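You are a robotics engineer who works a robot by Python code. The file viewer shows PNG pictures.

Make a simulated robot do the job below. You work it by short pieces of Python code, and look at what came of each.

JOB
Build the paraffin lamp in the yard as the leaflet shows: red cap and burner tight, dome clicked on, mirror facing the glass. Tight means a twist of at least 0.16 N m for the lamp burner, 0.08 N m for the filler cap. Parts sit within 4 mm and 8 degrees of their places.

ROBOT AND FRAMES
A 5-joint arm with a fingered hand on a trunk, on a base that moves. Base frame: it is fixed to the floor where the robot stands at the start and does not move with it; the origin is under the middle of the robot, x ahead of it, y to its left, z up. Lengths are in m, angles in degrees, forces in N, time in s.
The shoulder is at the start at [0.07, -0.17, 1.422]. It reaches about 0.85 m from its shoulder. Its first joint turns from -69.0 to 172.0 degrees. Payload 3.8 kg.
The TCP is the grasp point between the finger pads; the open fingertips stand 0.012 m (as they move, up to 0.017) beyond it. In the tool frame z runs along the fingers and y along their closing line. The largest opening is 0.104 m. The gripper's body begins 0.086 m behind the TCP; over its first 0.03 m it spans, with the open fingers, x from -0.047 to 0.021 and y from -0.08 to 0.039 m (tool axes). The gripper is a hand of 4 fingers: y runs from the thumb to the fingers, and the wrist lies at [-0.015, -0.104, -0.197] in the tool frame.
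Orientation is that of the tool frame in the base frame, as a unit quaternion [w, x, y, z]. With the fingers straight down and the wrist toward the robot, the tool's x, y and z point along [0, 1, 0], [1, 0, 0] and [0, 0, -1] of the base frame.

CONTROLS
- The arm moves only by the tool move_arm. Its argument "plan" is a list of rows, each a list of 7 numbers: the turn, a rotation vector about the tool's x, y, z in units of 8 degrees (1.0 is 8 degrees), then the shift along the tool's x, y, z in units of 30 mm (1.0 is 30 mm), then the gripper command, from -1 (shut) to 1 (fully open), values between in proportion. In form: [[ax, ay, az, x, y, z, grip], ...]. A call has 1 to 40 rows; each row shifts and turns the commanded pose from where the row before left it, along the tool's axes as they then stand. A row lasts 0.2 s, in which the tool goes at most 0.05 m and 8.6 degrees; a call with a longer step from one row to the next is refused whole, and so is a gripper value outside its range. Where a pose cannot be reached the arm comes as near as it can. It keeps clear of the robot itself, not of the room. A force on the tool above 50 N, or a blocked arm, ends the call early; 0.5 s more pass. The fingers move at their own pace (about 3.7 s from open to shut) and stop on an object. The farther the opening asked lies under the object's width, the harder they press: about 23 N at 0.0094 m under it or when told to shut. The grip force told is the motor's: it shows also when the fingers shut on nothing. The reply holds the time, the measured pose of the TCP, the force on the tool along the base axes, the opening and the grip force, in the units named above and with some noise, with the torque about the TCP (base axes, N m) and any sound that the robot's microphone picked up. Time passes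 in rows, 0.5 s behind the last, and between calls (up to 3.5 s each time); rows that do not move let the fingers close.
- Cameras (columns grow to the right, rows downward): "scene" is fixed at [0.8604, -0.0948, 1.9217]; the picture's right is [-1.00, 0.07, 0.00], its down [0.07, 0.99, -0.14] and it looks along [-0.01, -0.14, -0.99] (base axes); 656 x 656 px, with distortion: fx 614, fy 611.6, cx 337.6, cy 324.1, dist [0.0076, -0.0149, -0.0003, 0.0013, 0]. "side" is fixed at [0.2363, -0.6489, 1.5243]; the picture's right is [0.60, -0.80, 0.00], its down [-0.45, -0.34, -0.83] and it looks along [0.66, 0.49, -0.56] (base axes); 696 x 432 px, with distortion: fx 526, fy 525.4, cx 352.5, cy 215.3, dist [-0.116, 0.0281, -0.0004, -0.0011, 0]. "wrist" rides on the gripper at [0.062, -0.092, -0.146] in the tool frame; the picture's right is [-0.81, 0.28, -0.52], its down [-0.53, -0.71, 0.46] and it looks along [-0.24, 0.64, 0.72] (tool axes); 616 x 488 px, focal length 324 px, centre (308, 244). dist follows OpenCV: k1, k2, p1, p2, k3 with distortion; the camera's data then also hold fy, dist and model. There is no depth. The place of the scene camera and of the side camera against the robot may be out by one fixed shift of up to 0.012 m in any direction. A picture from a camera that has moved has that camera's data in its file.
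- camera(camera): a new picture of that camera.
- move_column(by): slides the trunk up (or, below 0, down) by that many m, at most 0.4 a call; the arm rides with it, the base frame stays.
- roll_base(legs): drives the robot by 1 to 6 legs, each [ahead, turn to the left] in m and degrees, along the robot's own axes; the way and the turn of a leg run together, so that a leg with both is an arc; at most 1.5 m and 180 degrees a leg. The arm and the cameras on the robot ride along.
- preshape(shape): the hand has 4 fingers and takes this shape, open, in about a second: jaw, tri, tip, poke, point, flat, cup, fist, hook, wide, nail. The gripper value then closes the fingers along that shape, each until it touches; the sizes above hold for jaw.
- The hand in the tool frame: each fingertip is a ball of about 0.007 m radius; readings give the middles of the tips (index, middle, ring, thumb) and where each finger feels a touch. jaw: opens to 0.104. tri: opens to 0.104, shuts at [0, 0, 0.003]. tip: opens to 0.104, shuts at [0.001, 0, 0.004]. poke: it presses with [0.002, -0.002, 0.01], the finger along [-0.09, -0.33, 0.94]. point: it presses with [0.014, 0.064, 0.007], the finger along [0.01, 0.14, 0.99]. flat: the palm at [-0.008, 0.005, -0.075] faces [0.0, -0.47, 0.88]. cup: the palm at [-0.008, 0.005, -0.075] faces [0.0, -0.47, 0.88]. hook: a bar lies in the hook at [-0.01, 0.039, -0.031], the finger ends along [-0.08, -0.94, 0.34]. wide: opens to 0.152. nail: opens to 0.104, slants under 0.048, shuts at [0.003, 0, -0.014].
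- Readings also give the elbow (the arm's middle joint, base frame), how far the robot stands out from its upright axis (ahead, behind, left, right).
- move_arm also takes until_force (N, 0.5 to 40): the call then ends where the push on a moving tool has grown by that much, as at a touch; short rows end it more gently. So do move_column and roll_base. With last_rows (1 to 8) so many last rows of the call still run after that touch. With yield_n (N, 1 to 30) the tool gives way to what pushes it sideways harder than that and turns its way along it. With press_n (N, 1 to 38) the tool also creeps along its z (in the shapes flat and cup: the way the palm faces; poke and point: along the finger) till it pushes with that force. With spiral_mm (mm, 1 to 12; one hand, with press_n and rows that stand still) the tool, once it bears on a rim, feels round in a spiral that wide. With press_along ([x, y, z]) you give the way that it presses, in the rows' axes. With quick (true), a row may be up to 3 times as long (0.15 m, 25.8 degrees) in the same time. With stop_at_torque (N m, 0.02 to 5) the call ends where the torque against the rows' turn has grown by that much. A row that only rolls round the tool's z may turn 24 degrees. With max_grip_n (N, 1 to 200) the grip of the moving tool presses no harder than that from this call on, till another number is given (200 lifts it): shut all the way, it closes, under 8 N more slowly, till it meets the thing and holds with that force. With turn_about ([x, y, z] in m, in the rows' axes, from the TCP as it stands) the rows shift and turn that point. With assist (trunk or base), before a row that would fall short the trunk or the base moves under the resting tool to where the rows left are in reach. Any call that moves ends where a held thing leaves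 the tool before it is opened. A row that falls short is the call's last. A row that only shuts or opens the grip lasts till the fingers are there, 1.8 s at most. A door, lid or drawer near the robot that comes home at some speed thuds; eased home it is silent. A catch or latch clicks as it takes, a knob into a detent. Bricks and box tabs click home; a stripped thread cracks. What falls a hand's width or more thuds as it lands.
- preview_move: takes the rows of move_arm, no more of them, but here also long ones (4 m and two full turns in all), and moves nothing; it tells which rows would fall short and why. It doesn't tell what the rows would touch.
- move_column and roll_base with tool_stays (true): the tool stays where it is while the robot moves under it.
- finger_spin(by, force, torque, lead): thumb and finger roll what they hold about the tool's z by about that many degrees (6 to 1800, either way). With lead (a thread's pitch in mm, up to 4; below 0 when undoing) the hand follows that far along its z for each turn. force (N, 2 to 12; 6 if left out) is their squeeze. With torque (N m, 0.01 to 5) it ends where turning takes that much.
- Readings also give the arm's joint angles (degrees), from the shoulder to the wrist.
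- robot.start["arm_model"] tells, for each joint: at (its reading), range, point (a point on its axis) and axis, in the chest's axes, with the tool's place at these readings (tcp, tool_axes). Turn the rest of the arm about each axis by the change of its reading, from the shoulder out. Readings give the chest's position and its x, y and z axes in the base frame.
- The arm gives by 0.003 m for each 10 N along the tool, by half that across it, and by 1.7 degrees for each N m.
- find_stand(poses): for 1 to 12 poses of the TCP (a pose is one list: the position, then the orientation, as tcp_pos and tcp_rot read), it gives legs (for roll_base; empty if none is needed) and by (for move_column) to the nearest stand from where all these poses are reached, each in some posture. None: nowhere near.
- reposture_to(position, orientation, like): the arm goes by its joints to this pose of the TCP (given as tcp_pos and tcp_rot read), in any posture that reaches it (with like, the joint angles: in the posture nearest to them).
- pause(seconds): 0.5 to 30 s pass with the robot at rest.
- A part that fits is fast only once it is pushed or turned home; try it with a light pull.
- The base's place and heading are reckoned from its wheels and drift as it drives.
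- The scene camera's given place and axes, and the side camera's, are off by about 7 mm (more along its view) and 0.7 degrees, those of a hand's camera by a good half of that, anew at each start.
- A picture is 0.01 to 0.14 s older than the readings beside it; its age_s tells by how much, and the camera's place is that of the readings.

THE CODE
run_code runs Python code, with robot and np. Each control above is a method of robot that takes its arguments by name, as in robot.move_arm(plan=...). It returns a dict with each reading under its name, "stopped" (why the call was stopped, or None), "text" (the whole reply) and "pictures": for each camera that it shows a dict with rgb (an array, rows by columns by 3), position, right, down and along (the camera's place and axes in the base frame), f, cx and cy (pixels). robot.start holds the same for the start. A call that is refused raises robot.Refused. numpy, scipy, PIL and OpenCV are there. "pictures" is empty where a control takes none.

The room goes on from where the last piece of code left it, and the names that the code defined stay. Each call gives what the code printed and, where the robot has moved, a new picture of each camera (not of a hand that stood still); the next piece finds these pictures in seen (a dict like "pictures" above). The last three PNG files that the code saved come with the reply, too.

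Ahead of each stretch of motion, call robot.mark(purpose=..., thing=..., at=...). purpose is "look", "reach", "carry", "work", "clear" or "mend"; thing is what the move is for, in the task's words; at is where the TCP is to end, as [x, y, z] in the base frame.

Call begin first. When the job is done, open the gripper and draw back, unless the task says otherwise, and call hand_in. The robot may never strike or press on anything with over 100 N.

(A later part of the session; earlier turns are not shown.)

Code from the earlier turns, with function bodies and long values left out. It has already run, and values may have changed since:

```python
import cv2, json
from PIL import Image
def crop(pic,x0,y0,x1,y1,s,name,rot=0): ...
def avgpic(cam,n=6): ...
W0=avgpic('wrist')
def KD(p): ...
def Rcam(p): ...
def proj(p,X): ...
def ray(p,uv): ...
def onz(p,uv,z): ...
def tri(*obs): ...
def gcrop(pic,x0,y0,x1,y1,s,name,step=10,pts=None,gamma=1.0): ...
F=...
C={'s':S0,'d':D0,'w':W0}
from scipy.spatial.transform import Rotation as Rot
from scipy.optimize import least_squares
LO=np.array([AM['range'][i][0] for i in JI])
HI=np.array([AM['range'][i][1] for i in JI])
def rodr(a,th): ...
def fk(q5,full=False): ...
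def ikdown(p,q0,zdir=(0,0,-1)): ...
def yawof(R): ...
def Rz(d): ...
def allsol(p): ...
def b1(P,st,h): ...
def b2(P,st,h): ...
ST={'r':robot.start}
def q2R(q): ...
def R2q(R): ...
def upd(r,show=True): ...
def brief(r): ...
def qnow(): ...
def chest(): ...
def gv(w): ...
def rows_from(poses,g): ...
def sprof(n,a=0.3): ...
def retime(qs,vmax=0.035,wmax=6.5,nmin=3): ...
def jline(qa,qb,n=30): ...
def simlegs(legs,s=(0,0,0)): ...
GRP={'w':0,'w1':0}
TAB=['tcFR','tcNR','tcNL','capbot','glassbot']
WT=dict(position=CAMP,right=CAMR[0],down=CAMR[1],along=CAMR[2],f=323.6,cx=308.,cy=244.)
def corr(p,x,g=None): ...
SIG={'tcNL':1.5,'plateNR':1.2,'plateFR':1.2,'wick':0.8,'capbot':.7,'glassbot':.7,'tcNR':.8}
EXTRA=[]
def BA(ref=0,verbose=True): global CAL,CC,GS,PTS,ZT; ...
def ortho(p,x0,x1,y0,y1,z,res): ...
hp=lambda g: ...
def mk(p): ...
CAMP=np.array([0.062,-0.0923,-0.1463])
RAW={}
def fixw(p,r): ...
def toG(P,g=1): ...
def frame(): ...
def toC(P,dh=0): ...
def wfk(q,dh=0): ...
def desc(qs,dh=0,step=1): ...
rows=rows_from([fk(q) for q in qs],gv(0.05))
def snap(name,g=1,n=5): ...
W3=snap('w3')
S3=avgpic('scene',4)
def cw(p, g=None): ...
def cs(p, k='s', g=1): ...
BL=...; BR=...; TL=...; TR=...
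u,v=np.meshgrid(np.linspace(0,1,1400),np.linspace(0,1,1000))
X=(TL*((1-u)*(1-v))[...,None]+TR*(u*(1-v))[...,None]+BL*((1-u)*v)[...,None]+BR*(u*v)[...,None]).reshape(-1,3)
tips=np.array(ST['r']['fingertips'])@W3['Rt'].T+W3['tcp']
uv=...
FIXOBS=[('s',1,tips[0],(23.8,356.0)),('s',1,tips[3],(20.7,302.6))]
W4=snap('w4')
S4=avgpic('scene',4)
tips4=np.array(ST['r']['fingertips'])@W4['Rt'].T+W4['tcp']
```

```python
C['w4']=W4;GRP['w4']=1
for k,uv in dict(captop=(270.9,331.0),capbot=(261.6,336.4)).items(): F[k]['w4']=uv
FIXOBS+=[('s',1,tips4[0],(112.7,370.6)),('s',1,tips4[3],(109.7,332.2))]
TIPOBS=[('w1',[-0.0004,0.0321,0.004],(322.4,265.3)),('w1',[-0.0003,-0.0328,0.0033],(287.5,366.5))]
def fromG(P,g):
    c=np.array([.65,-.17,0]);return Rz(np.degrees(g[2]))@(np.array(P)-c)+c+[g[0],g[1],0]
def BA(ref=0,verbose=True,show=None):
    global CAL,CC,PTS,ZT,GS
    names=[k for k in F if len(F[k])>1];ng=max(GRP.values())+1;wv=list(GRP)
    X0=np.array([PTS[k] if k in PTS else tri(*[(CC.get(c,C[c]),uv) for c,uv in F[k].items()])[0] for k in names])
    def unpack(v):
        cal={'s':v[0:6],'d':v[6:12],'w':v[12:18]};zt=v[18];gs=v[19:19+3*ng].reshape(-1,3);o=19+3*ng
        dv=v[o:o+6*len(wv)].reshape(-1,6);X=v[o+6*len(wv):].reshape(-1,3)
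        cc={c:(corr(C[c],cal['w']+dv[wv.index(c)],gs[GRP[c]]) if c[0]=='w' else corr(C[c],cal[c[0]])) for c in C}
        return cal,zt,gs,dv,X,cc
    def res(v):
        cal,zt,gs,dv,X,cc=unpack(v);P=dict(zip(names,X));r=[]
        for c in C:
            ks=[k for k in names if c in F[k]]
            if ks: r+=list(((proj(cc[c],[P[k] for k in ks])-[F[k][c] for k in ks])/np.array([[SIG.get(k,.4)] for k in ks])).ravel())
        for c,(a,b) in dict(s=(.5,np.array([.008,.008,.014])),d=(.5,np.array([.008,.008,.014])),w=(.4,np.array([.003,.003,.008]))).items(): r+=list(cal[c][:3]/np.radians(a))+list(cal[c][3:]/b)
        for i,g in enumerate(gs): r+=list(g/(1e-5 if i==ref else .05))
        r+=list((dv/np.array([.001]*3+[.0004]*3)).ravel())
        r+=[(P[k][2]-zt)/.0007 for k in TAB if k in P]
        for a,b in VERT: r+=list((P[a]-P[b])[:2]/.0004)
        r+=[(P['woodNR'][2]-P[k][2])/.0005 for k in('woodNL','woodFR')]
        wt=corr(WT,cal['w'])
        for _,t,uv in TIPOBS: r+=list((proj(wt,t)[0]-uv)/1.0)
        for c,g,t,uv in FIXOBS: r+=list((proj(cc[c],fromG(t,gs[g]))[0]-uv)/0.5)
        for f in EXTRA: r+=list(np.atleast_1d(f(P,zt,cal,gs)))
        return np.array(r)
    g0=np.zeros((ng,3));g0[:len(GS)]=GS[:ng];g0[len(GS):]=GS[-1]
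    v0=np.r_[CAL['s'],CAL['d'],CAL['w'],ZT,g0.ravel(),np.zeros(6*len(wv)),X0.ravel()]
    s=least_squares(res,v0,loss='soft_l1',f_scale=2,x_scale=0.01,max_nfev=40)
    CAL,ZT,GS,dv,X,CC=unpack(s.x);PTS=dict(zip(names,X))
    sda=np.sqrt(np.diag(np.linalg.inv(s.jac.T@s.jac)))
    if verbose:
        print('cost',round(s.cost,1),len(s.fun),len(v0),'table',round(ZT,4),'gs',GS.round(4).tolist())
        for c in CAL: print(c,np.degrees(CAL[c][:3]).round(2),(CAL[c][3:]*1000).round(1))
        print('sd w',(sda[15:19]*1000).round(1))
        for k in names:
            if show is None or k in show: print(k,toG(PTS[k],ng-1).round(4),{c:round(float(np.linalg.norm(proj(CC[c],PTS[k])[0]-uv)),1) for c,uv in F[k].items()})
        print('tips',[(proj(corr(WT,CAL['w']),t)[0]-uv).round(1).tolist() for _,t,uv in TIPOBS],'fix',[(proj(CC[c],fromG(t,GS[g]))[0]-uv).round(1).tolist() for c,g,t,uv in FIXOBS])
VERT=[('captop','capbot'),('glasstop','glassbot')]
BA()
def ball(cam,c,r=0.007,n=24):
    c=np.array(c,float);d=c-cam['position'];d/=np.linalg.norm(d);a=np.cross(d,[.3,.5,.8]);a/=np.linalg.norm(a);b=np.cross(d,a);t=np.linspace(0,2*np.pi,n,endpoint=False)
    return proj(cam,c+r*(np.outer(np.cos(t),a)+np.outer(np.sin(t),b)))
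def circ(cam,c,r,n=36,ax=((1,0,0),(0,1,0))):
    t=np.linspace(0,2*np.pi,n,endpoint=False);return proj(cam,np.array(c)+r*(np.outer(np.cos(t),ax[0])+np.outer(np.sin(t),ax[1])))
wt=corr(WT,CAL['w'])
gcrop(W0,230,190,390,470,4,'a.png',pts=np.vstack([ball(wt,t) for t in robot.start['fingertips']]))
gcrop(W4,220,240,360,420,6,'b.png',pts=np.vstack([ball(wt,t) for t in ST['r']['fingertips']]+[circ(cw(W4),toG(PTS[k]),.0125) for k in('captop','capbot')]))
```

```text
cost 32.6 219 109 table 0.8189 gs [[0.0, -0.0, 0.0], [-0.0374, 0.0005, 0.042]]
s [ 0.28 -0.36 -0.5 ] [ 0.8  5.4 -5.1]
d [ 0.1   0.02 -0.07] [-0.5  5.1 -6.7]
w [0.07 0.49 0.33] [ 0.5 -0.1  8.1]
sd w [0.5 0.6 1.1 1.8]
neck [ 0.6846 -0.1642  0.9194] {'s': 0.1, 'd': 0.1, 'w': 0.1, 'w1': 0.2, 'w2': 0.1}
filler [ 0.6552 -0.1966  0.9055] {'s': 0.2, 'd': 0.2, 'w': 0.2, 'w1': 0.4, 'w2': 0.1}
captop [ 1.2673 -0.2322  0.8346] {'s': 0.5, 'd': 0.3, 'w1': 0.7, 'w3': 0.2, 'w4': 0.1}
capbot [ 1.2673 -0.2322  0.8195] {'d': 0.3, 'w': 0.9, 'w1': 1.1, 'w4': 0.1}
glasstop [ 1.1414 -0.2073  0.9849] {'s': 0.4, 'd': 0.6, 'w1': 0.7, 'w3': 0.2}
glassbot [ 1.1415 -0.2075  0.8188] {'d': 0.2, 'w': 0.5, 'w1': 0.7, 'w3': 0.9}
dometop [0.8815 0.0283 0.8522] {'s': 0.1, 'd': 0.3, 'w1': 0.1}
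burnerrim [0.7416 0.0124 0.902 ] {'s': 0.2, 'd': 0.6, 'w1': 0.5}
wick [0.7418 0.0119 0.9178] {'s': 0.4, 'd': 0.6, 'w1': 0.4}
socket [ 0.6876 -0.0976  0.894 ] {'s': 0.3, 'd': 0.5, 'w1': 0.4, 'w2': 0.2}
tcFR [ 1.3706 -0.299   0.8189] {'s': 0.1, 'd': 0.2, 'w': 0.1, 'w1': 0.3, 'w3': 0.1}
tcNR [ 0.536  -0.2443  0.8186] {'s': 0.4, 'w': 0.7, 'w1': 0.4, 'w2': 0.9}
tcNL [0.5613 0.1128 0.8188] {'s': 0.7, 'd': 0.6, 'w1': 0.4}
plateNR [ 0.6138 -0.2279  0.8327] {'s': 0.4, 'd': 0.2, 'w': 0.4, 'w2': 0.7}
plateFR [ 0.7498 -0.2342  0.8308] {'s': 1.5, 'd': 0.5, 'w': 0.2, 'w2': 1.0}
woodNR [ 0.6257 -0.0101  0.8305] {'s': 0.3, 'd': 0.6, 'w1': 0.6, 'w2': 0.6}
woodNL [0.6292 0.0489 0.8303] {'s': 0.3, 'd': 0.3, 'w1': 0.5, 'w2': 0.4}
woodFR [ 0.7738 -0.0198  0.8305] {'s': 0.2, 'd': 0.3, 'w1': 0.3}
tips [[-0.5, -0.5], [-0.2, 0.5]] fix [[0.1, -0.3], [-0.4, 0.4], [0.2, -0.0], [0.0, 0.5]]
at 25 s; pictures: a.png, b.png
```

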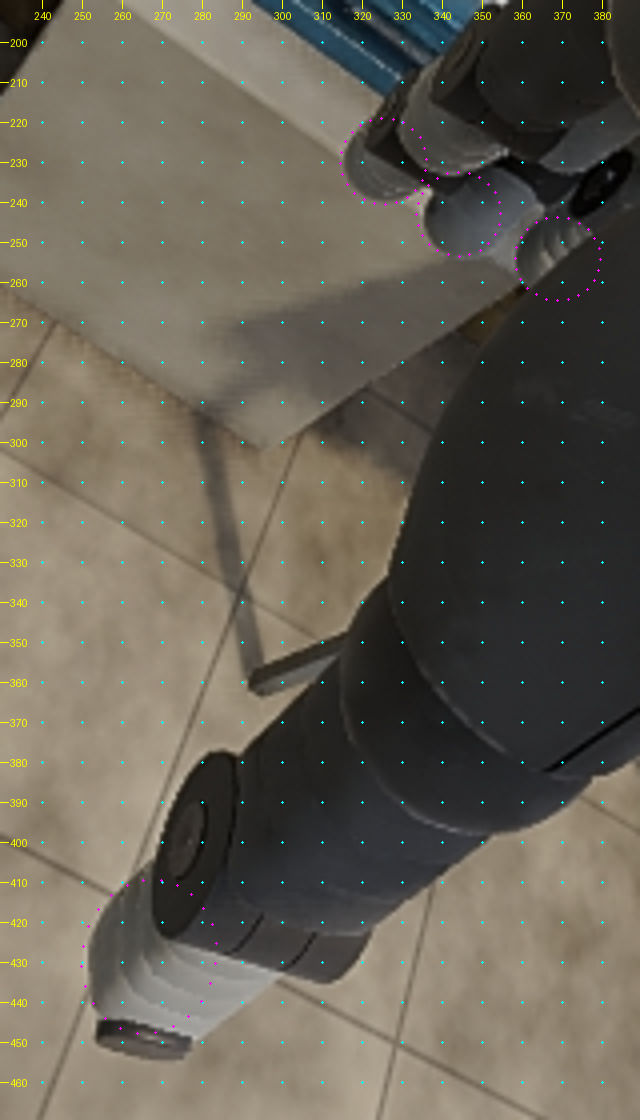

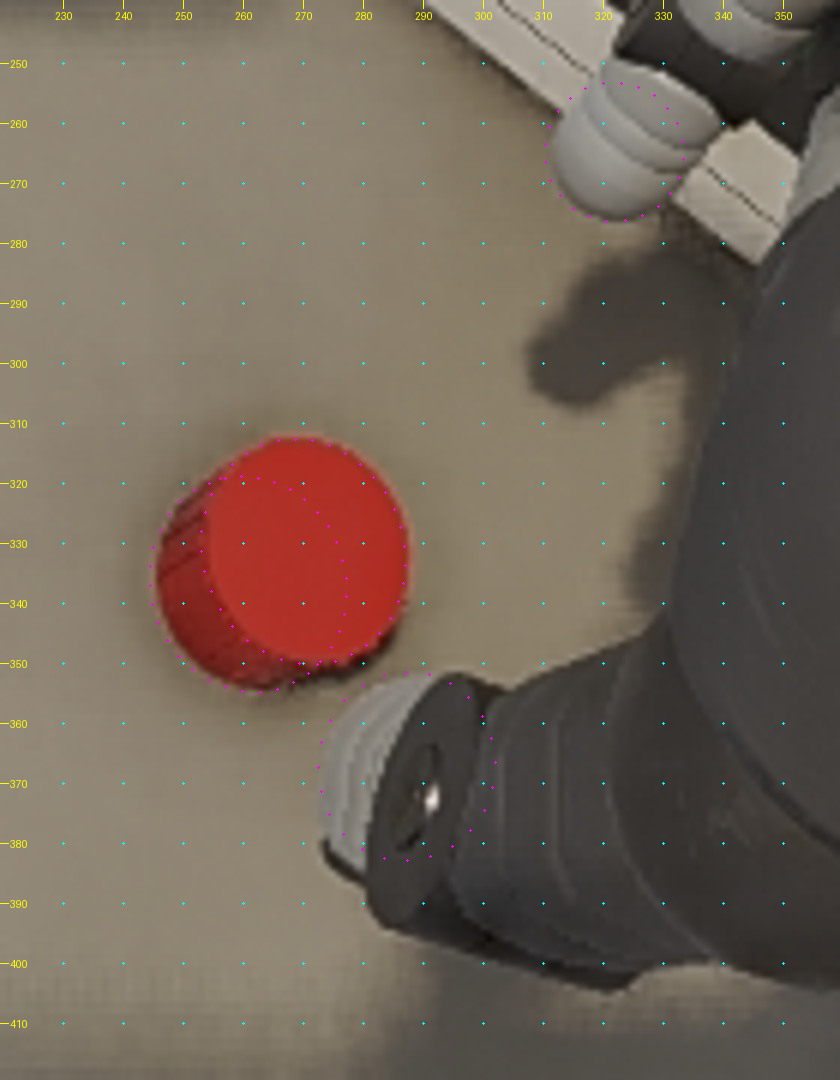

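```python
def downpath(pts,q0=None,n=12):
    # joint path through base-frame points with the fingers straight down
    q=qnow() if q0 is None else q0;qs=[q];a=wfk(q)[0];z0=fk(q)[1][:,2];first=True
    zd=frame()[1].T@np.array([0,0,-1.])
    for b in pts:
        b=np.array(b,float)
        for t in np.linspace(0,1,n+1)[1:]:
            z=z0+(zd-z0)*t if first else zd
            q,e=ikdown(toC(a+(b-a)*t),q,z/np.linalg.norm(z));assert e<0.02,(e,b,q);qs.append(q)
        a=b;first=False
    return qs
def go(qs,g,vmax=0.035,wmax=6.5,nmin=3,show=True,check=True,**kw):
    qq=retime(qs,vmax,wmax,nmin);rows=rows_from([fk(q) for q in qq],g)
    if check:
        t=robot.preview_move(plan=rows)['text'];assert t.startswith('every row'),t
    return upd(robot.move_arm(plan=rows,**kw),show)
CAP=toG(PTS['captop'])
r=go(downpath([[CAP[0],CAP[1],0.865],[CAP[0],CAP[1],0.833]]),gv(0.036),vmax=0.012,show='all')
W5=snap('w5');S5=avgpic('scene',4)
gcrop(W5,240,240,380,400,6,'b.png',pts=np.vstack([ball(wt,t) for t in ST['r']['fingertips']]+[circ(cw(W5),toG(PTS[k]),.0125) for k in('captop','capbot')]))
tips5=np.array(ST['r']['fingertips'])@W5['Rt'].T+W5['tcp']
gcrop(S5,70,310,160,400,9,'c.png',pts=proj(cs(S5),tips5[[0,3]]))
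```

```text
t: 26.5
tcp_pos: [1.2675, -0.232, 0.8329]
tcp_rot: [0.0, 0.097, 0.995, 0.0]
wrist_force: [-0.6, -0.2, 0.5]
ft_torque: [0.0, -0.03, -0.02]
finger_gap: 0.0349
gripper_force: 0.0
shape: tip
fingertips: [[0.0004, 0.0245, 0.0038], [-0.0095, -0.0046, -0.0472], [-0.0252, -0.0066, -0.0559], [-0.0001, -0.026, 0.0033]]
joint angles: [-54.6, 99.8, 0.0, 38.3, 0.0, 44.6, 109.2]
elbow: [1.0271, -0.4586, 1.1325]
joints allow a turn about the tool's z of: [0.0, 0.0]
trunk travel left (down, up): [-0.574, 0.366]
robot x, y, heading: [0.5251, -0.601, 90.4]
stands out: [0.412, 0.272, 0.309, 0.798]
chest position: [0.5234, -0.5997, 1.1226]
chest axes: [[-0.0086, 1.0, 0.0], [-1.0, -0.0086, 0.0004], [0.0004, 0.0, 1.0]]
at 27 s; pictures: scene, wrist, side, b.png, c.png
```

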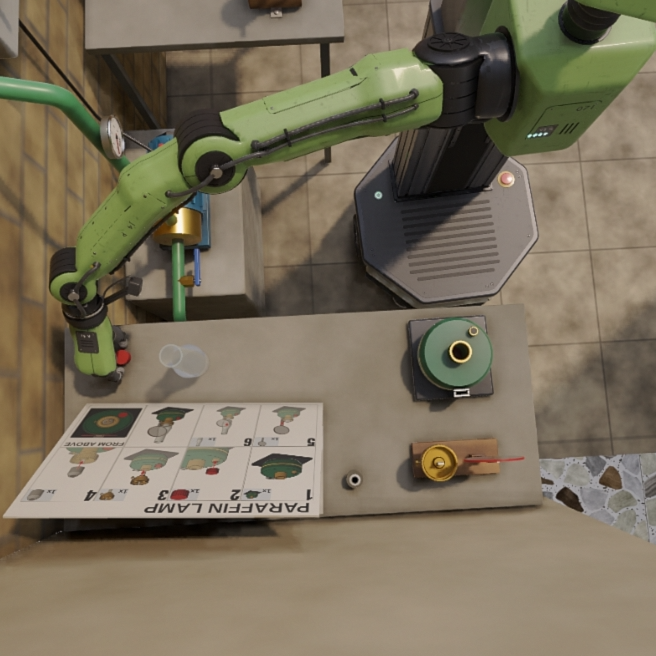

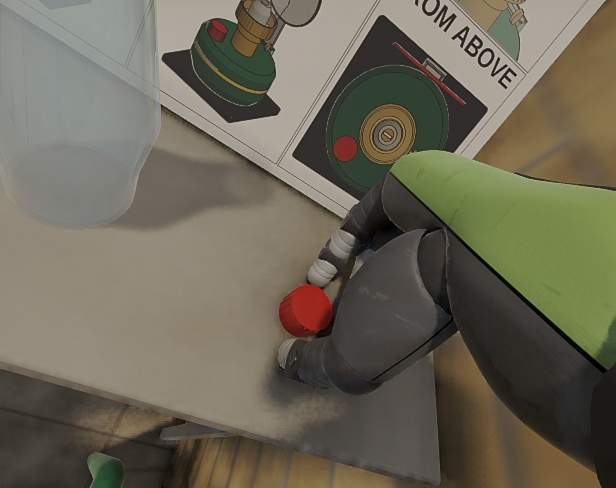

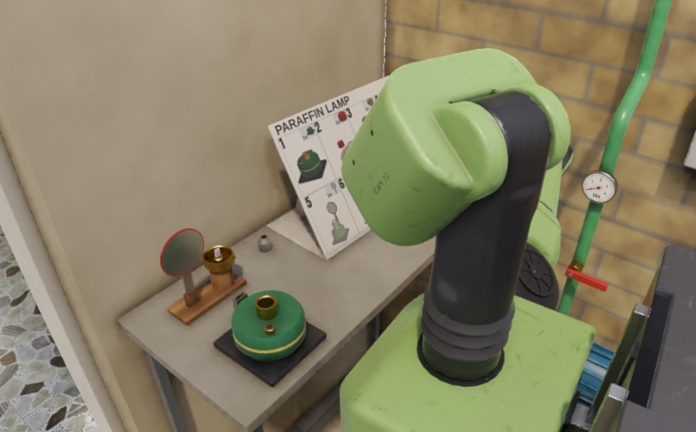

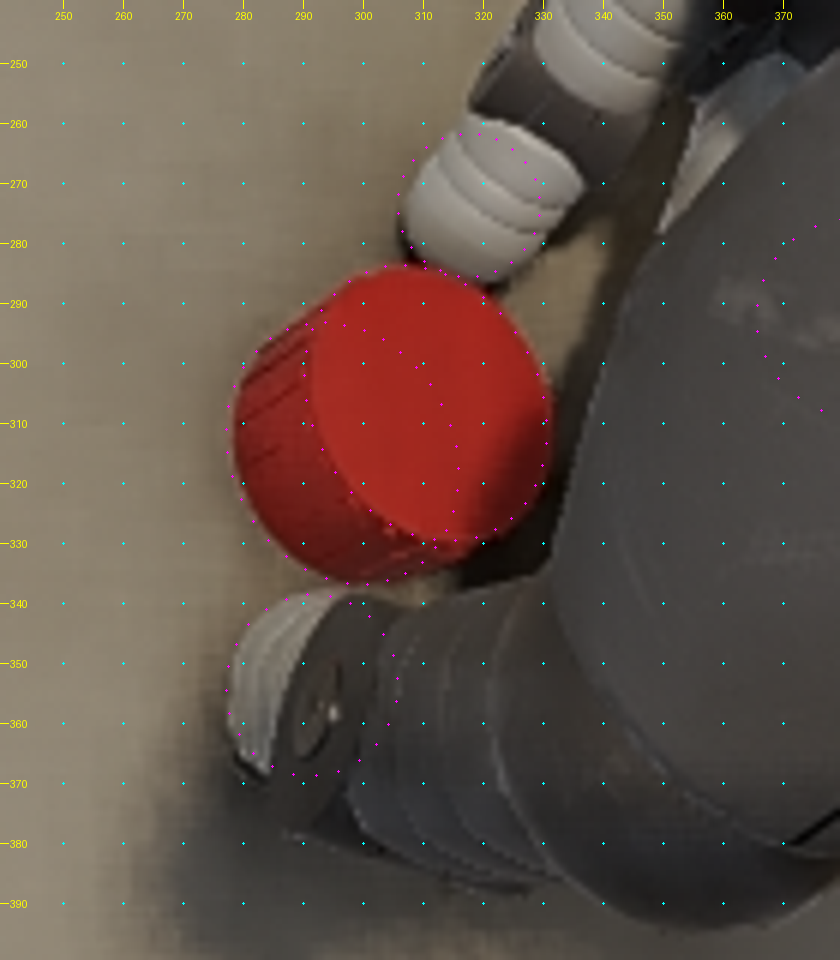

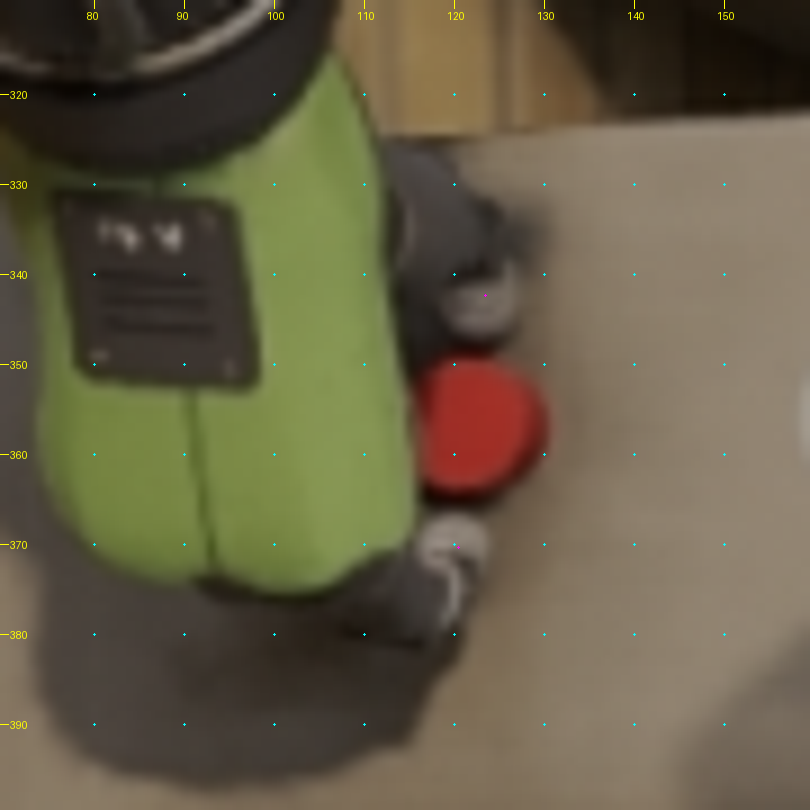

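```python
r=upd(robot.move_arm(plan=[[0,0,0,0,0,0,-1]],max_grip_n=8),'all')
W6=snap('w6')
gcrop(W6,240,240,380,400,6,'b.png',pts=np.vstack([ball(wt,t) for t in ST['r']['fingertips']]+[circ(cw(W6),toG(PTS[k]),.0125) for k in('captop','capbot')]))
gcrop(W5,150,0,500,200,4,'a.png',step=50)
```

```text
t: 28.0
tcp_pos: [1.2674, -0.2318, 0.833]
tcp_rot: [0.0, 0.097, 0.995, 0.0]
wrist_force: [-1.3, 0.0, -0.2]
mean force: [0.22, -0.01, 0.04]
ft_torque: [0.02, 0.01, 0.03]
finger_gap: 0.0208
gripper_force: 7.7
shape: tip
fingertips: [[-0.0011, 0.0161, 0.0034], [-0.0094, -0.0033, -0.0527], [-0.0246, -0.0074, -0.0611], [0.0002, -0.0188, 0.0028]]
touch: [[0.0001, 0.0107, 0.0024], -, -, [0.0018, -0.0129, 0.0022]]
joint angles: [-54.6, 99.8, 0.0, 38.3, 0.0, 44.7, 109.1]
elbow: [1.0271, -0.4586, 1.1325]
joints allow a turn about the tool's z of: [0.0, 0.0]
trunk travel left (down, up): [-0.574, 0.366]
robot x, y, heading: [0.5251, -0.601, 90.4]
stands out: [0.406, 0.272, 0.309, 0.798]
chest position: [0.5234, -0.5997, 1.1226]
chest axes: [[-0.0086, 1.0, 0.0], [-1.0, -0.0086, 0.0004], [0.0004, 0.0, 1.0]]
at 28 s; pictures: scene, wrist, side, b.png, a.png
```

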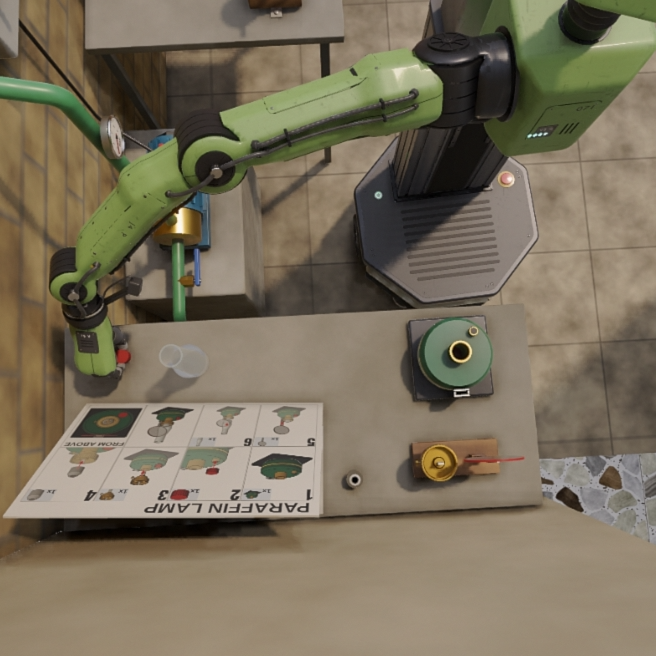

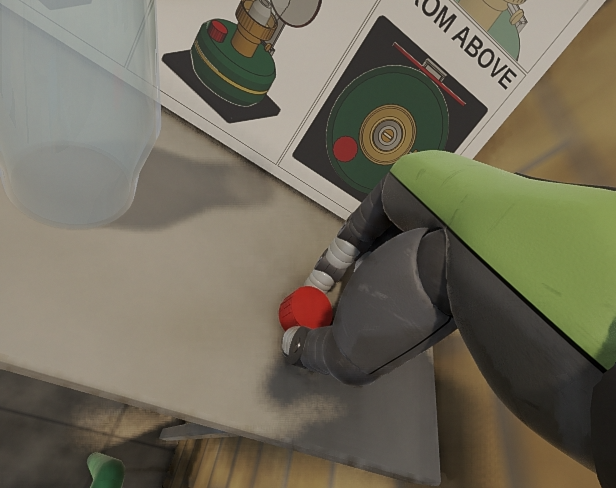

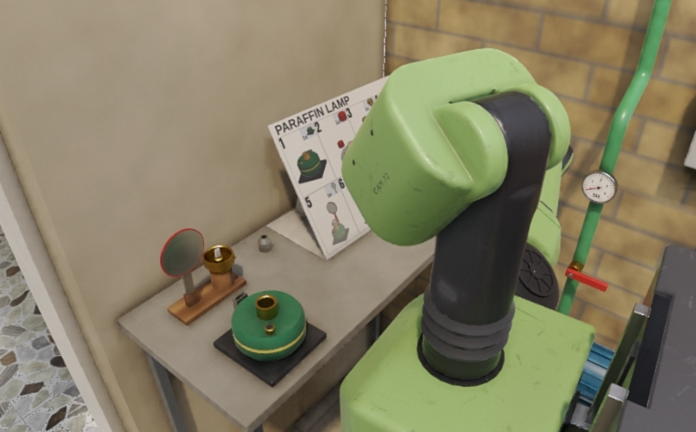

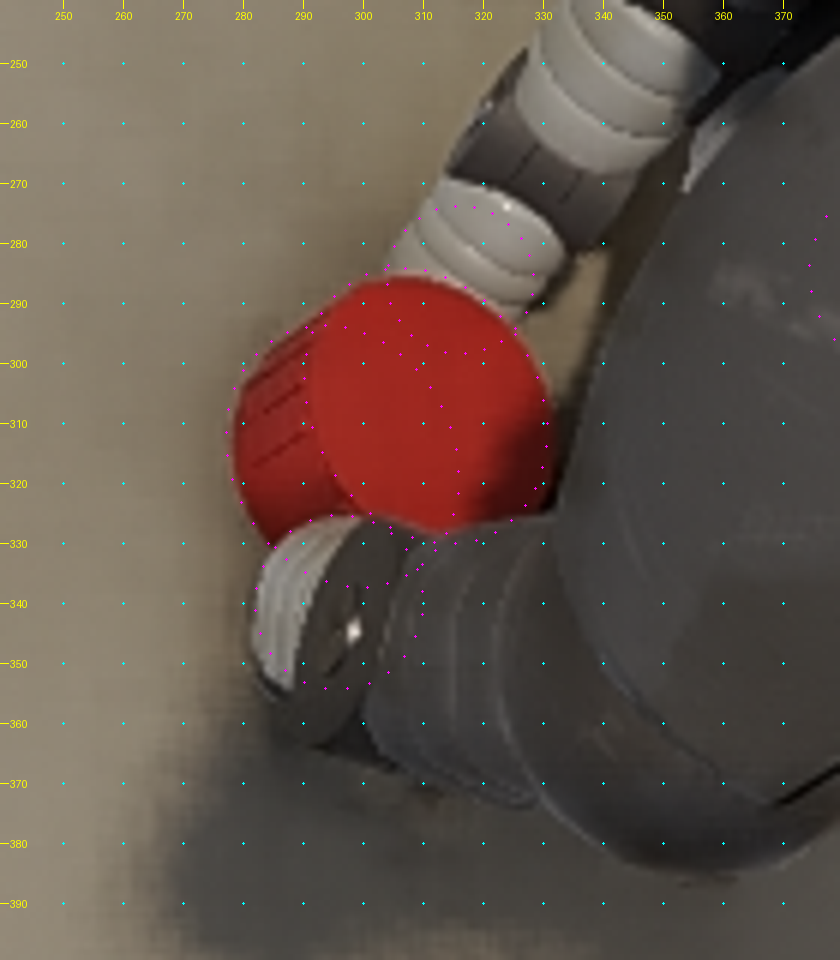

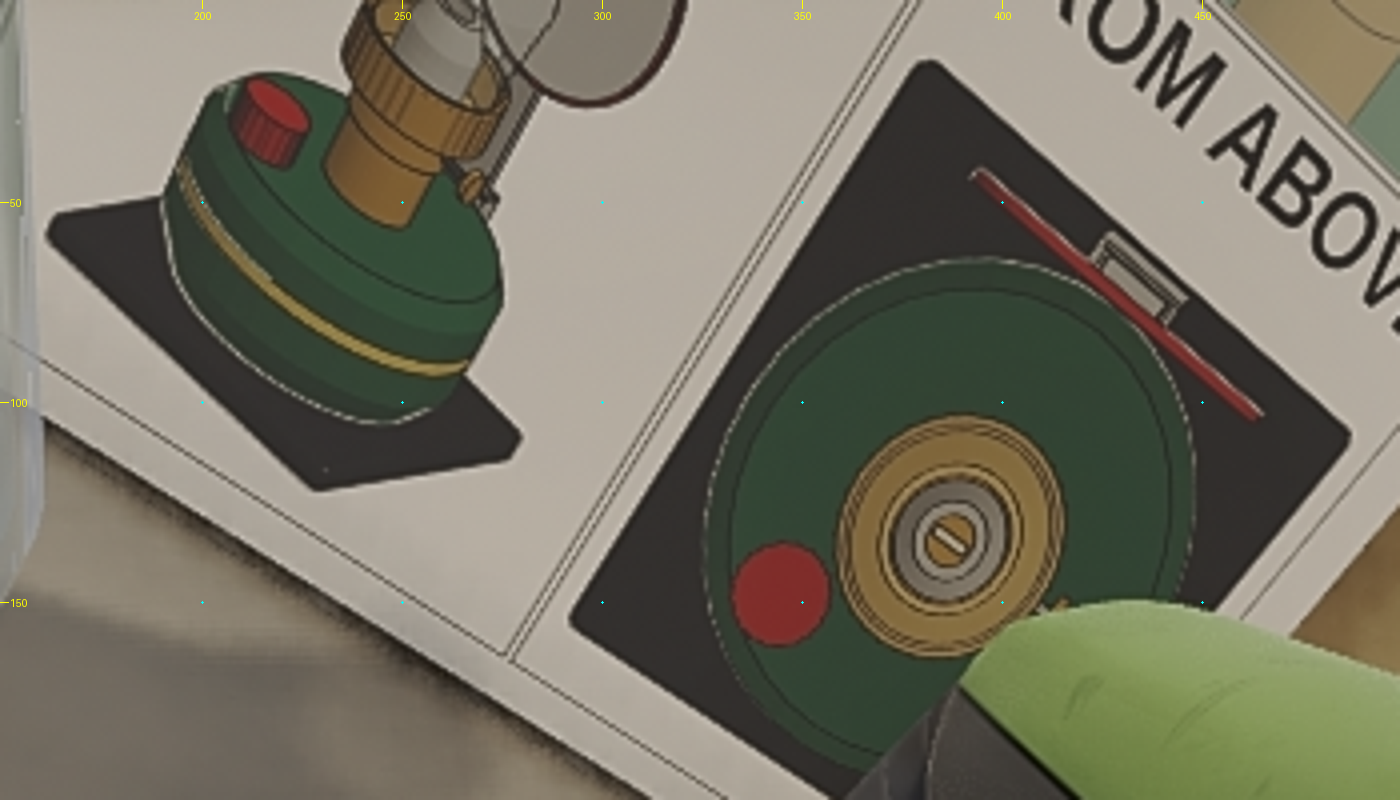

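```python
FIL=toG(PTS['filler']);NECK=toG(PTS['neck']);GLT=toG(PTS['glasstop']);GAUGE=toG([1.165,-0.527,1.02])
print(GAUGE)
DH=0.28
qb,e=ikdown(toC([FIL[0],FIL[1]+0.001,FIL[2]+0.0135+0.045],DH),np.array([-10,0,120,-75,0.]));print(qb,e)
cpF,cRF=frame();cpF=cpF+[0,0,DH]
def bez(qa,qb,c,n=24):
    P=[qa,*c.reshape(-1,5),qb];from math import comb;m=len(P)-1
    return np.array([sum(comb(m,i)*t**i*(1-t)**(m-i)*P[i] for i in range(m+1)) for t in np.linspace(0,1,n)])
def cyl(p,c,r,ztop):
    dr=np.hypot(*(p[:2]-c[:2]))-r;dz=p[2]-ztop
    return np.hypot(max(dr,0),max(dz,0))+min(max(dr,dz),0)
def spheres(q):
    T,R,pts=fk(q,True);T=cpF+cRF@T;R=cRF@R;el=cpF+cRF@pts[2];wr=cpF+cRF@pts[3]
    return T,R,[(T,.03),(T+R@[-.01,0,-.06],.05),(T+R@[-.01,-.05,-.13],.05),(T+R@CAMP,.025),(wr,.05),((wr+el)/2,.06),(el,.07)]
def clear(q):
    T,R,sp=spheres(q);o=[]
    for p,r in sp: o+=[cyl(p,GLT,.03,GLT[2])-r-.06,cyl(p,NECK,.02,NECK[2])-r-.02,cyl(p,GAUGE,.04,1.25)-r-.05,max(p[2]-.82,-.27-p[1])-r-.08,-.1-p[1]-r]
    return np.array(o)
qa=qnow()
def cost(c):
    qs=bez(qa,qb,c);P=[spheres(q)[:2] for q in qs];r=[]
    for (a,Ra),(b,Rb),q0,q1 in zip(P[:-1],P[1:],qs[:-1],qs[1:]):
        r+=list((b-a)/.04)+list(Rot.from_matrix(Ra.T@Rb).as_rotvec(degrees=True)/7)+list((q1-q0)/20)
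    for q,(T,R) in zip(qs,P): r+=list(np.minimum(clear(q),0)*100)+list(R[:2,2]*1.0)+list(np.minimum(q-LO-5,0))+list(np.minimum(HI-5-q,0))
    return np.array(r)
s=least_squares(cost,np.array([qa+(qb-qa)*t for t in(.25,.5,.75)]).ravel(),max_nfev=40)
QC=bez(qa,qb,s.x,80);qq=retime(QC,0.04,7);desc(qq,DH);print(min(clear(q).min() for q in qq))
```

```text
[ 1.18686596 -0.55040248  1.02      ]
[-11.29615138  -3.52614557 127.47044294 -79.29156477  -5.71870888] 1.0218392175103378e-13
[ 1.267 -0.232  1.113] yaw 79.0 z [ 0.  0. -1.] q [-55. 100.  38.  45. 109.] elb [ 1.03 -0.46  1.41] wr [ 1.26 -0.34  1.31] cam [ 1.19 -0.31  1.26]
[ 1.27  -0.232  1.106] yaw 78.2 z [ 0.02 -0.   -1.  ] q [-55. 100.  40.  42. 109.] elb [ 1.03 -0.46  1.41] wr [ 1.26 -0.34  1.3 ] cam [ 1.19 -0.31  1.25]
[ 1.275 -0.235  1.086] yaw 76.0 z [ 0.07 -0.02 -1.  ] q [-56.  99.  43.  35. 109.] elb [ 1.03 -0.46  1.41] wr [ 1.25 -0.34  1.28] cam [ 1.18 -0.31  1.23]
[ 1.28  -0.245  1.054] yaw 72.8 z [ 0.15 -0.04 -0.99] q [-58.  98.  49.  23. 107.] elb [ 1.03 -0.47  1.4 ] wr [ 1.23 -0.34  1.25] cam [ 1.17 -0.31  1.19]
[ 1.277 -0.263  1.02 ] yaw 69.7 z [ 0.23 -0.08 -0.97] q [-60.  96.  56.  10. 106.] elb [ 1.03 -0.48  1.39] wr [ 1.21 -0.35  1.21] cam [ 1.15 -0.32  1.15]
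[ 1.266 -0.285  0.989] yaw 67.2 z [ 0.3  -0.12 -0.95] q [-61.  94.  64.  -2. 103.] elb [ 1.03 -0.49  1.39] wr [ 1.18 -0.36  1.18] cam [ 1.13 -0.33  1.11]
[ 1.248 -0.309  0.964] yaw 65.1 z [ 0.34 -0.16 -0.93] q [-61.  91.  71. -13. 100.] elb [ 1.03 -0.51  1.38] wr [ 1.15 -0.38  1.15] cam [ 1.11 -0.35  1.08]
[ 1.223 -0.331  0.944] yaw 63.4 z [ 0.38 -0.19 -0.91] q [-61.  88.  79. -24.  97.] elb [ 1.03 -0.52  1.37] wr [ 1.11 -0.39  1.13] cam [ 1.08 -0.36  1.05]
[ 1.194 -0.352  0.929] yaw 62.2 z [ 0.39 -0.23 -0.89] q [-61.  85.  86. -33.  94.] elb [ 1.03 -0.54  1.36] wr [ 1.08 -0.4   1.11] cam [ 1.04 -0.37  1.03]
[ 1.16  -0.369  0.918] yaw 61.3 z [ 0.4  -0.26 -0.88] q [-60.  81.  93. -41.  90.] elb [ 1.03 -0.56  1.35] wr [ 1.04 -0.41  1.1 ] cam [ 1.01 -0.39  1.02]
[ 1.124 -0.381  0.911] yaw 60.9 z [ 0.4  -0.29 -0.87] q [-58.  77.  99. -48.  85.] elb [ 1.02 -0.57  1.34] wr [ 1.01 -0.42  1.1 ] cam [ 0.97 -0.4   1.01]
[ 1.086 -0.389  0.907] yaw 61.0 z [ 0.39 -0.3  -0.87] q [-57.  73. 106. -55.  80.] elb [ 1.02 -0.59  1.32] wr [ 0.97 -0.43  1.1 ] cam [ 0.94 -0.4   1.01]
[ 1.047 -0.392  0.907] yaw 61.6 z [ 0.37 -0.31 -0.87] q [-55.  69. 112. -60.  75.] elb [ 1.01 -0.61  1.31] wr [ 0.94 -0.43  1.1 ] cam [ 0.9  -0.4   1.02]
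[ 1.008 -0.39   0.91 ] yaw 62.9 z [ 0.35 -0.31 -0.88] q [-52.  64. 117. -65.  70.] elb [ 1.   -0.62  1.29] wr [ 0.9  -0.43  1.11] cam [ 0.86 -0.4   1.02]
[ 0.97  -0.384  0.915] yaw 64.8 z [ 0.32 -0.3  -0.9 ] q [-49.  60. 122. -69.  64.] elb [ 0.99 -0.64  1.27] wr [ 0.88 -0.42  1.11] cam [ 0.83 -0.4   1.03]
[ 0.933 -0.372  0.923] yaw 67.3 z [ 0.29 -0.27 -0.92] q [-46.  54. 127. -72.  58.] elb [ 0.97 -0.65  1.24] wr [ 0.85 -0.42  1.12] cam [ 0.8  -0.4   1.05]
[ 0.899 -0.357  0.932] yaw 70.2 z [ 0.26 -0.24 -0.93] q [-43.  49. 131. -74.  51.] elb [ 0.95 -0.66  1.22] wr [ 0.82 -0.41  1.14] cam [ 0.77 -0.39  1.06]
[ 0.866 -0.339  0.942] yaw 73.4 z [ 0.24 -0.19 -0.95] q [-39.  43. 134. -76.  44.] elb [ 0.92 -0.66  1.19] wr [ 0.8  -0.4   1.15] cam [ 0.75 -0.38  1.08]
[ 0.835 -0.317  0.952] yaw 76.6 z [ 0.21 -0.14 -0.97] q [-34.  36. 136. -77.  36.] elb [ 0.89 -0.66  1.16] wr [ 0.78 -0.39  1.16] cam [ 0.72 -0.37  1.09]
[ 0.805 -0.294  0.962] yaw 79.8 z [ 0.18 -0.08 -0.98] q [-30.  30. 137. -78.  28.] elb [ 0.86 -0.65  1.13] wr [ 0.77 -0.38  1.16] cam [ 0.7  -0.36  1.1 ]
[ 0.776 -0.269  0.969] yaw 82.9 z [ 0.15 -0.03 -0.99] q [-25.  22. 137. -78.  20.] elb [ 0.82 -0.64  1.1 ] wr [ 0.75 -0.37  1.17] cam [ 0.68 -0.35  1.11]
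[ 0.745 -0.245  0.973] yaw 85.9 z [ 0.11  0.   -0.99] q [-21.  15. 136. -78.  12.] elb [ 0.78 -0.62  1.08] wr [ 0.73 -0.35  1.17] cam [ 0.66 -0.33  1.11]
[ 0.713 -0.223  0.972] yaw 88.9 z [ 0.07  0.02 -1.  ] q [-17.   7. 133. -78.   5.] elb [ 0.74 -0.6   1.07] wr [ 0.71 -0.33  1.17] cam [ 0.64 -0.32  1.11]
[ 0.683 -0.206  0.968] yaw 91.7 z [ 0.03  0.01 -1.  ] q [-14.   1. 130. -79.  -1.] elb [ 0.7  -0.58  1.06] wr [ 0.69 -0.31  1.16] cam [ 0.62 -0.3   1.11]
[ 0.663 -0.198  0.965] yaw 93.6 z [ 0.01  0.   -1.  ] q [-12.  -2. 128. -79.  -4.] elb [ 0.68 -0.57  1.06] wr [ 0.68 -0.3   1.16] cam [ 0.61 -0.3   1.11]
[ 0.655 -0.196  0.964] yaw 94.4 z [-0. -0. -1.] q [-11.  -4. 127. -79.  -6.] elb [ 0.67 -0.57  1.06] wr [ 0.68 -0.3   1.16] cam [ 0.6  -0.29  1.11]
-0.011399344152822247
at 28 s; pictures: none, as the robot has not moved
```

```python
DH=0.29
qb,e=ikdown(toC([FIL[0],FIL[1]+0.001,FIL[2]+0.0135+0.04],DH),np.array([-10,0,120,-75,0.]))
cpF,cRF=frame();cpF=cpF+[0,0,DH]
def clear(q):
    T,R,sp=spheres(q);o=[]
    for p,r in sp: o+=[cyl(p,GLT,.03,GLT[2])-r-.06,cyl(p,NECK,.02,NECK[2])-r-.015,cyl(p,GAUGE,.04,1.25)-r-.075,max(p[2]-.82,-.27-p[1])-r-.08,-.1-p[1]-r]
    return np.array(o+[T[2]-0.955])
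s=least_squares(cost,s.x,max_nfev=40)
QC=bez(qa,qb,s.x,80);qq=retime(QC,0.04,7);desc(qq,DH);print(min(clear(q).min() for q in qq))
print(robot.preview_move(plan=rows_from([fk(q) for q in qq],-1))['text'])
```

```text
[ 1.267 -0.232  1.123] yaw 79.0 z [ 0.  0. -1.] q [-55. 100.  38.  45. 109.] elb [ 1.03 -0.46  1.42] wr [ 1.26 -0.34  1.32] cam [ 1.19 -0.31  1.27]
[ 1.269 -0.23   1.117] yaw 78.0 z [ 0.02 -0.   -1.  ] q [-55. 100.  40.  42. 109.] elb [ 1.03 -0.46  1.42] wr [ 1.26 -0.34  1.31] cam [ 1.19 -0.31  1.26]
[ 1.274 -0.226  1.103] yaw 75.4 z [ 0.07 -0.01 -1.  ] q [-56. 100.  43.  35. 110.] elb [ 1.03 -0.46  1.42] wr [ 1.25 -0.33  1.3 ] cam [ 1.18 -0.3   1.24]
[ 1.28  -0.225  1.081] yaw 71.3 z [ 0.14 -0.02 -0.99] q [-58. 100.  48.  23. 111.] elb [ 1.03 -0.46  1.42] wr [ 1.23 -0.32  1.28] cam [ 1.17 -0.29  1.21]
[ 1.283 -0.23   1.057] yaw 66.9 z [ 0.23 -0.04 -0.97] q [-59. 100.  55.  10. 112.] elb [ 1.03 -0.46  1.41] wr [ 1.21 -0.32  1.25] cam [ 1.16 -0.29  1.18]
[ 1.281 -0.243  1.034] yaw 62.7 z [ 0.31 -0.06 -0.95] q [-61.  98.  62.  -4. 112.] elb [ 1.03 -0.47  1.41] wr [ 1.18 -0.33  1.22] cam [ 1.14 -0.29  1.15]
[ 1.272 -0.264  1.013] yaw 58.7 z [ 0.39 -0.09 -0.92] q [-61.  96.  70. -19. 111.] elb [ 1.03 -0.48  1.4 ] wr [ 1.15 -0.34  1.19] cam [ 1.12 -0.3   1.11]
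[ 1.251 -0.291  0.995] yaw 55.0 z [ 0.45 -0.13 -0.88] q [-61.  93.  79. -33. 109.] elb [ 1.03 -0.5   1.39] wr [ 1.11 -0.36  1.16] cam [ 1.09 -0.31  1.08]
[ 1.223 -0.316  0.982] yaw 52.4 z [ 0.48 -0.17 -0.86] q [-60.  89.  87. -45. 106.] elb [ 1.03 -0.51  1.38] wr [ 1.08 -0.37  1.14] cam [ 1.06 -0.33  1.06]
[ 1.19  -0.335  0.972] yaw 50.6 z [ 0.49 -0.21 -0.85] q [-58.  85.  94. -54. 102.] elb [ 1.03 -0.53  1.37] wr [ 1.04 -0.38  1.13] cam [ 1.02 -0.34  1.05]
[ 1.154 -0.347  0.965] yaw 49.6 z [ 0.47 -0.24 -0.85] q [-55.  81. 101. -62.  97.] elb [ 1.03 -0.55  1.36] wr [ 1.   -0.39  1.12] cam [ 0.99 -0.34  1.04]
[ 1.115 -0.353  0.959] yaw 49.5 z [ 0.45 -0.25 -0.86] q [-52.  76. 107. -67.  91.] elb [ 1.02 -0.57  1.34] wr [ 0.97 -0.39  1.12] cam [ 0.95 -0.35  1.04]
[ 1.076 -0.353  0.956] yaw 50.5 z [ 0.41 -0.26 -0.87] q [-49.  71. 112. -71.  85.] elb [ 1.01 -0.59  1.32] wr [ 0.94 -0.39  1.13] cam [ 0.92 -0.35  1.05]
[ 1.038 -0.347  0.954] yaw 52.4 z [ 0.38 -0.25 -0.89] q [-46.  67. 117. -74.  79.] elb [ 1.  -0.6  1.3] wr [ 0.91 -0.39  1.13] cam [ 0.88 -0.35  1.05]
[ 1.    -0.336  0.954] yaw 55.2 z [ 0.34 -0.23 -0.91] q [-42.  61. 121. -75.  72.] elb [ 0.99 -0.61  1.27] wr [ 0.88 -0.38  1.14] cam [ 0.85 -0.35  1.06]
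[ 0.963 -0.322  0.956] yaw 58.8 z [ 0.3  -0.2  -0.93] q [-38.  56. 124. -76.  64.] elb [ 0.97 -0.62  1.24] wr [ 0.86 -0.38  1.15] cam [ 0.82 -0.34  1.07]
[ 0.928 -0.305  0.959] yaw 62.9 z [ 0.27 -0.16 -0.95] q [-35.  51. 127. -77.  57.] elb [ 0.95 -0.63  1.22] wr [ 0.84 -0.37  1.15] cam [ 0.79 -0.34  1.08]
[ 0.894 -0.287  0.964] yaw 67.4 z [ 0.24 -0.12 -0.96] q [-31.  45. 129. -76.  49.] elb [ 0.93 -0.63  1.19] wr [ 0.82 -0.37  1.16] cam [ 0.77 -0.33  1.09]
[ 0.86  -0.267  0.97 ] yaw 71.9 z [ 0.21 -0.07 -0.98] q [-27.  38. 131. -76.  41.] elb [ 0.9  -0.62  1.16] wr [ 0.8  -0.36  1.17] cam [ 0.74 -0.33  1.1 ]
[ 0.826 -0.248  0.974] yaw 76.4 z [ 0.18 -0.02 -0.98] q [-24.  31. 131. -75.  32.] elb [ 0.87 -0.62  1.13] wr [ 0.78 -0.35  1.17] cam [ 0.72 -0.32  1.11]
[ 0.792 -0.229  0.977] yaw 80.7 z [ 0.15  0.02 -0.99] q [-20.  24. 131. -75.  23.] elb [ 0.83 -0.61  1.11] wr [ 0.76 -0.34  1.17] cam [ 0.69 -0.31  1.11]
[ 0.756 -0.214  0.976] yaw 84.6 z [ 0.11  0.04 -0.99] q [-17.  16. 130. -75.  14.] elb [ 0.78 -0.6   1.09] wr [ 0.74 -0.33  1.17] cam [ 0.67 -0.3   1.11]
[ 0.718 -0.203  0.971] yaw 88.3 z [ 0.07  0.04 -1.  ] q [-15.   8. 129. -75.   6.] elb [ 0.74 -0.59  1.08] wr [ 0.72 -0.32  1.16] cam [ 0.64 -0.3   1.11]
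[ 0.685 -0.198  0.965] yaw 91.5 z [ 0.03  0.02 -1.  ] q [-13.   2. 127. -75.  -1.] elb [ 0.7  -0.58  1.07] wr [ 0.7  -0.31  1.16] cam [ 0.62 -0.29  1.11]
[ 0.664 -0.196  0.961] yaw 93.4 z [ 0.01  0.01 -1.  ] q [-12.  -2. 126. -76.  -4.] elb [ 0.68 -0.57  1.07] wr [ 0.68 -0.3   1.16] cam [ 0.61 -0.29  1.11]
[ 0.655 -0.196  0.959] yaw 94.2 z [-0. -0. -1.] q [-12.  -3. 125. -76.  -6.] elb [ 0.67 -0.57  1.07] wr [ 0.68 -0.3   1.16] cam [ 0.6  -0.29  1.11]
-0.006489622528404113
every row is in reach
fingertips at the last pose, as now bent (base frame): [[0.655, -0.182, 0.664], [0.665, -0.2, 0.72], [0.681, -0.203, 0.729], [0.657, -0.216, 0.665]]
at 28 s; pictures: scene, wrist, side
```

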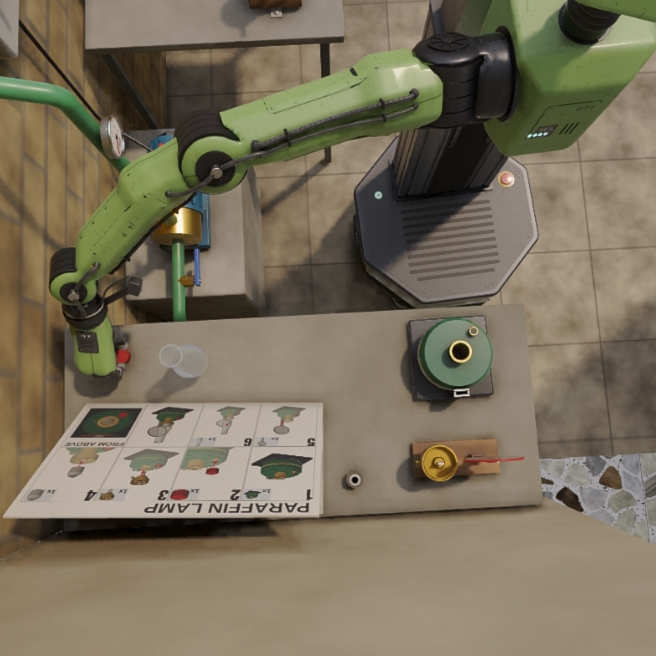

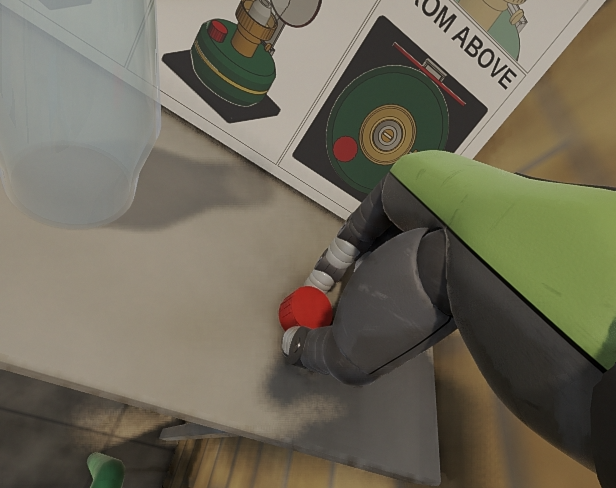

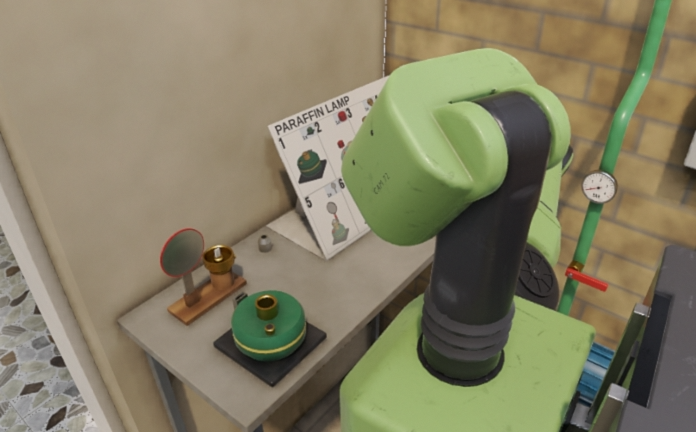

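```python
robot.mark(purpose="carry",thing="red filler cap",at=[0.655,-0.196,0.913])
r=upd(robot.move_column(by=DH))
assert r['stopped'] is None and r['finger_gap']>0.018 and r['tcp_pos'][2]>1.115
QC2=QC+np.outer(np.linspace(1,0,len(QC))**3,qnow()-QC[0])
r=go(QC2,-1,0.04,7,show='all')
W7=snap('w7');S7=avgpic('scene',4);D7=avgpic('side',4)
def tipsW(W): return np.array(W['r']['fingertips'])@W['Rt'].T+W['tcp']
gcrop(W7,210,240,380,400,6,'a.png',pts=np.vstack([circ(cw(W7),toG(PTS[k]),rr) for k,rr in(('filler',.008),('neck',.0185))]+[circ(wt,[-.0002,-.001,z],.0123) for z in(-.0016,.0135)]))
gcrop(D7,215,240,325,350,9,'b.png',pts=np.vstack([ball(cs(D7,'d'),t) for t in tipsW(W7)[[0,3]]]))
```

```text
t: 31.9 | tcp_pos: [1.2676, -0.23, 1.1234] | tcp_rot: [-0.001, 0.097, 0.995, 0.0] | wrist_force: [-0.5, -0.3, -0.7] | ft_torque: [-0.03, 0.05, 0.05] | finger_gap: 0.0208 | gripper_force: 8.3 | touch: [[-0.0004, 0.0111, 0.0029], -, -, [0.0014, -0.0128, 0.0021]] | joint angles: [-54.6, 99.8, 0.0, 38.2, 0.0, 44.8, 109.1] | robot x, y, heading: [0.5251, -0.601, 90.4] | chest position: [0.5238, -0.599, 1.4112]
t: 37.4
tcp_pos: [0.6544, -0.1974, 0.9579]
tcp_rot: [0.0, -0.038, 0.999, -0.001]
wrist_force: [0.3, -0.4, -0.2]
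ft_torque: [-0.02, -0.01, 0.02]
finger_gap: 0.0208
gripper_force: 8.0
shape: tip
fingertips: [[-0.0011, 0.0161, 0.0034], [-0.0082, -0.0018, -0.0576], [-0.0248, -0.0034, -0.0666], [0.0001, -0.0178, 0.0031]]
touch: [[-0.0007, 0.0103, 0.0047], -, -, [-0.0001, -0.0127, 0.003]]
joint angles: [-12.5, -3.5, 0.0, 125.0, 0.0, -75.8, -5.7]
elbow: [0.6711, -0.5717, 1.0746]
joints allow a turn about the tool's z of: [0.0, 0.0]
trunk travel left (down, up): [-0.864, 0.076]
robot x, y, heading: [0.5251, -0.601, 90.4]
stands out: [0.445, 0.272, 0.309, 0.309]
chest position: [0.5234, -0.5994, 1.4115]
chest axes: [[-0.0087, 1.0, 0.0002], [-1.0, -0.0087, 0.0002], [0.0002, -0.0002, 1.0]]
at 37 s; pictures: scene, wrist, side, a.png, b.png
```

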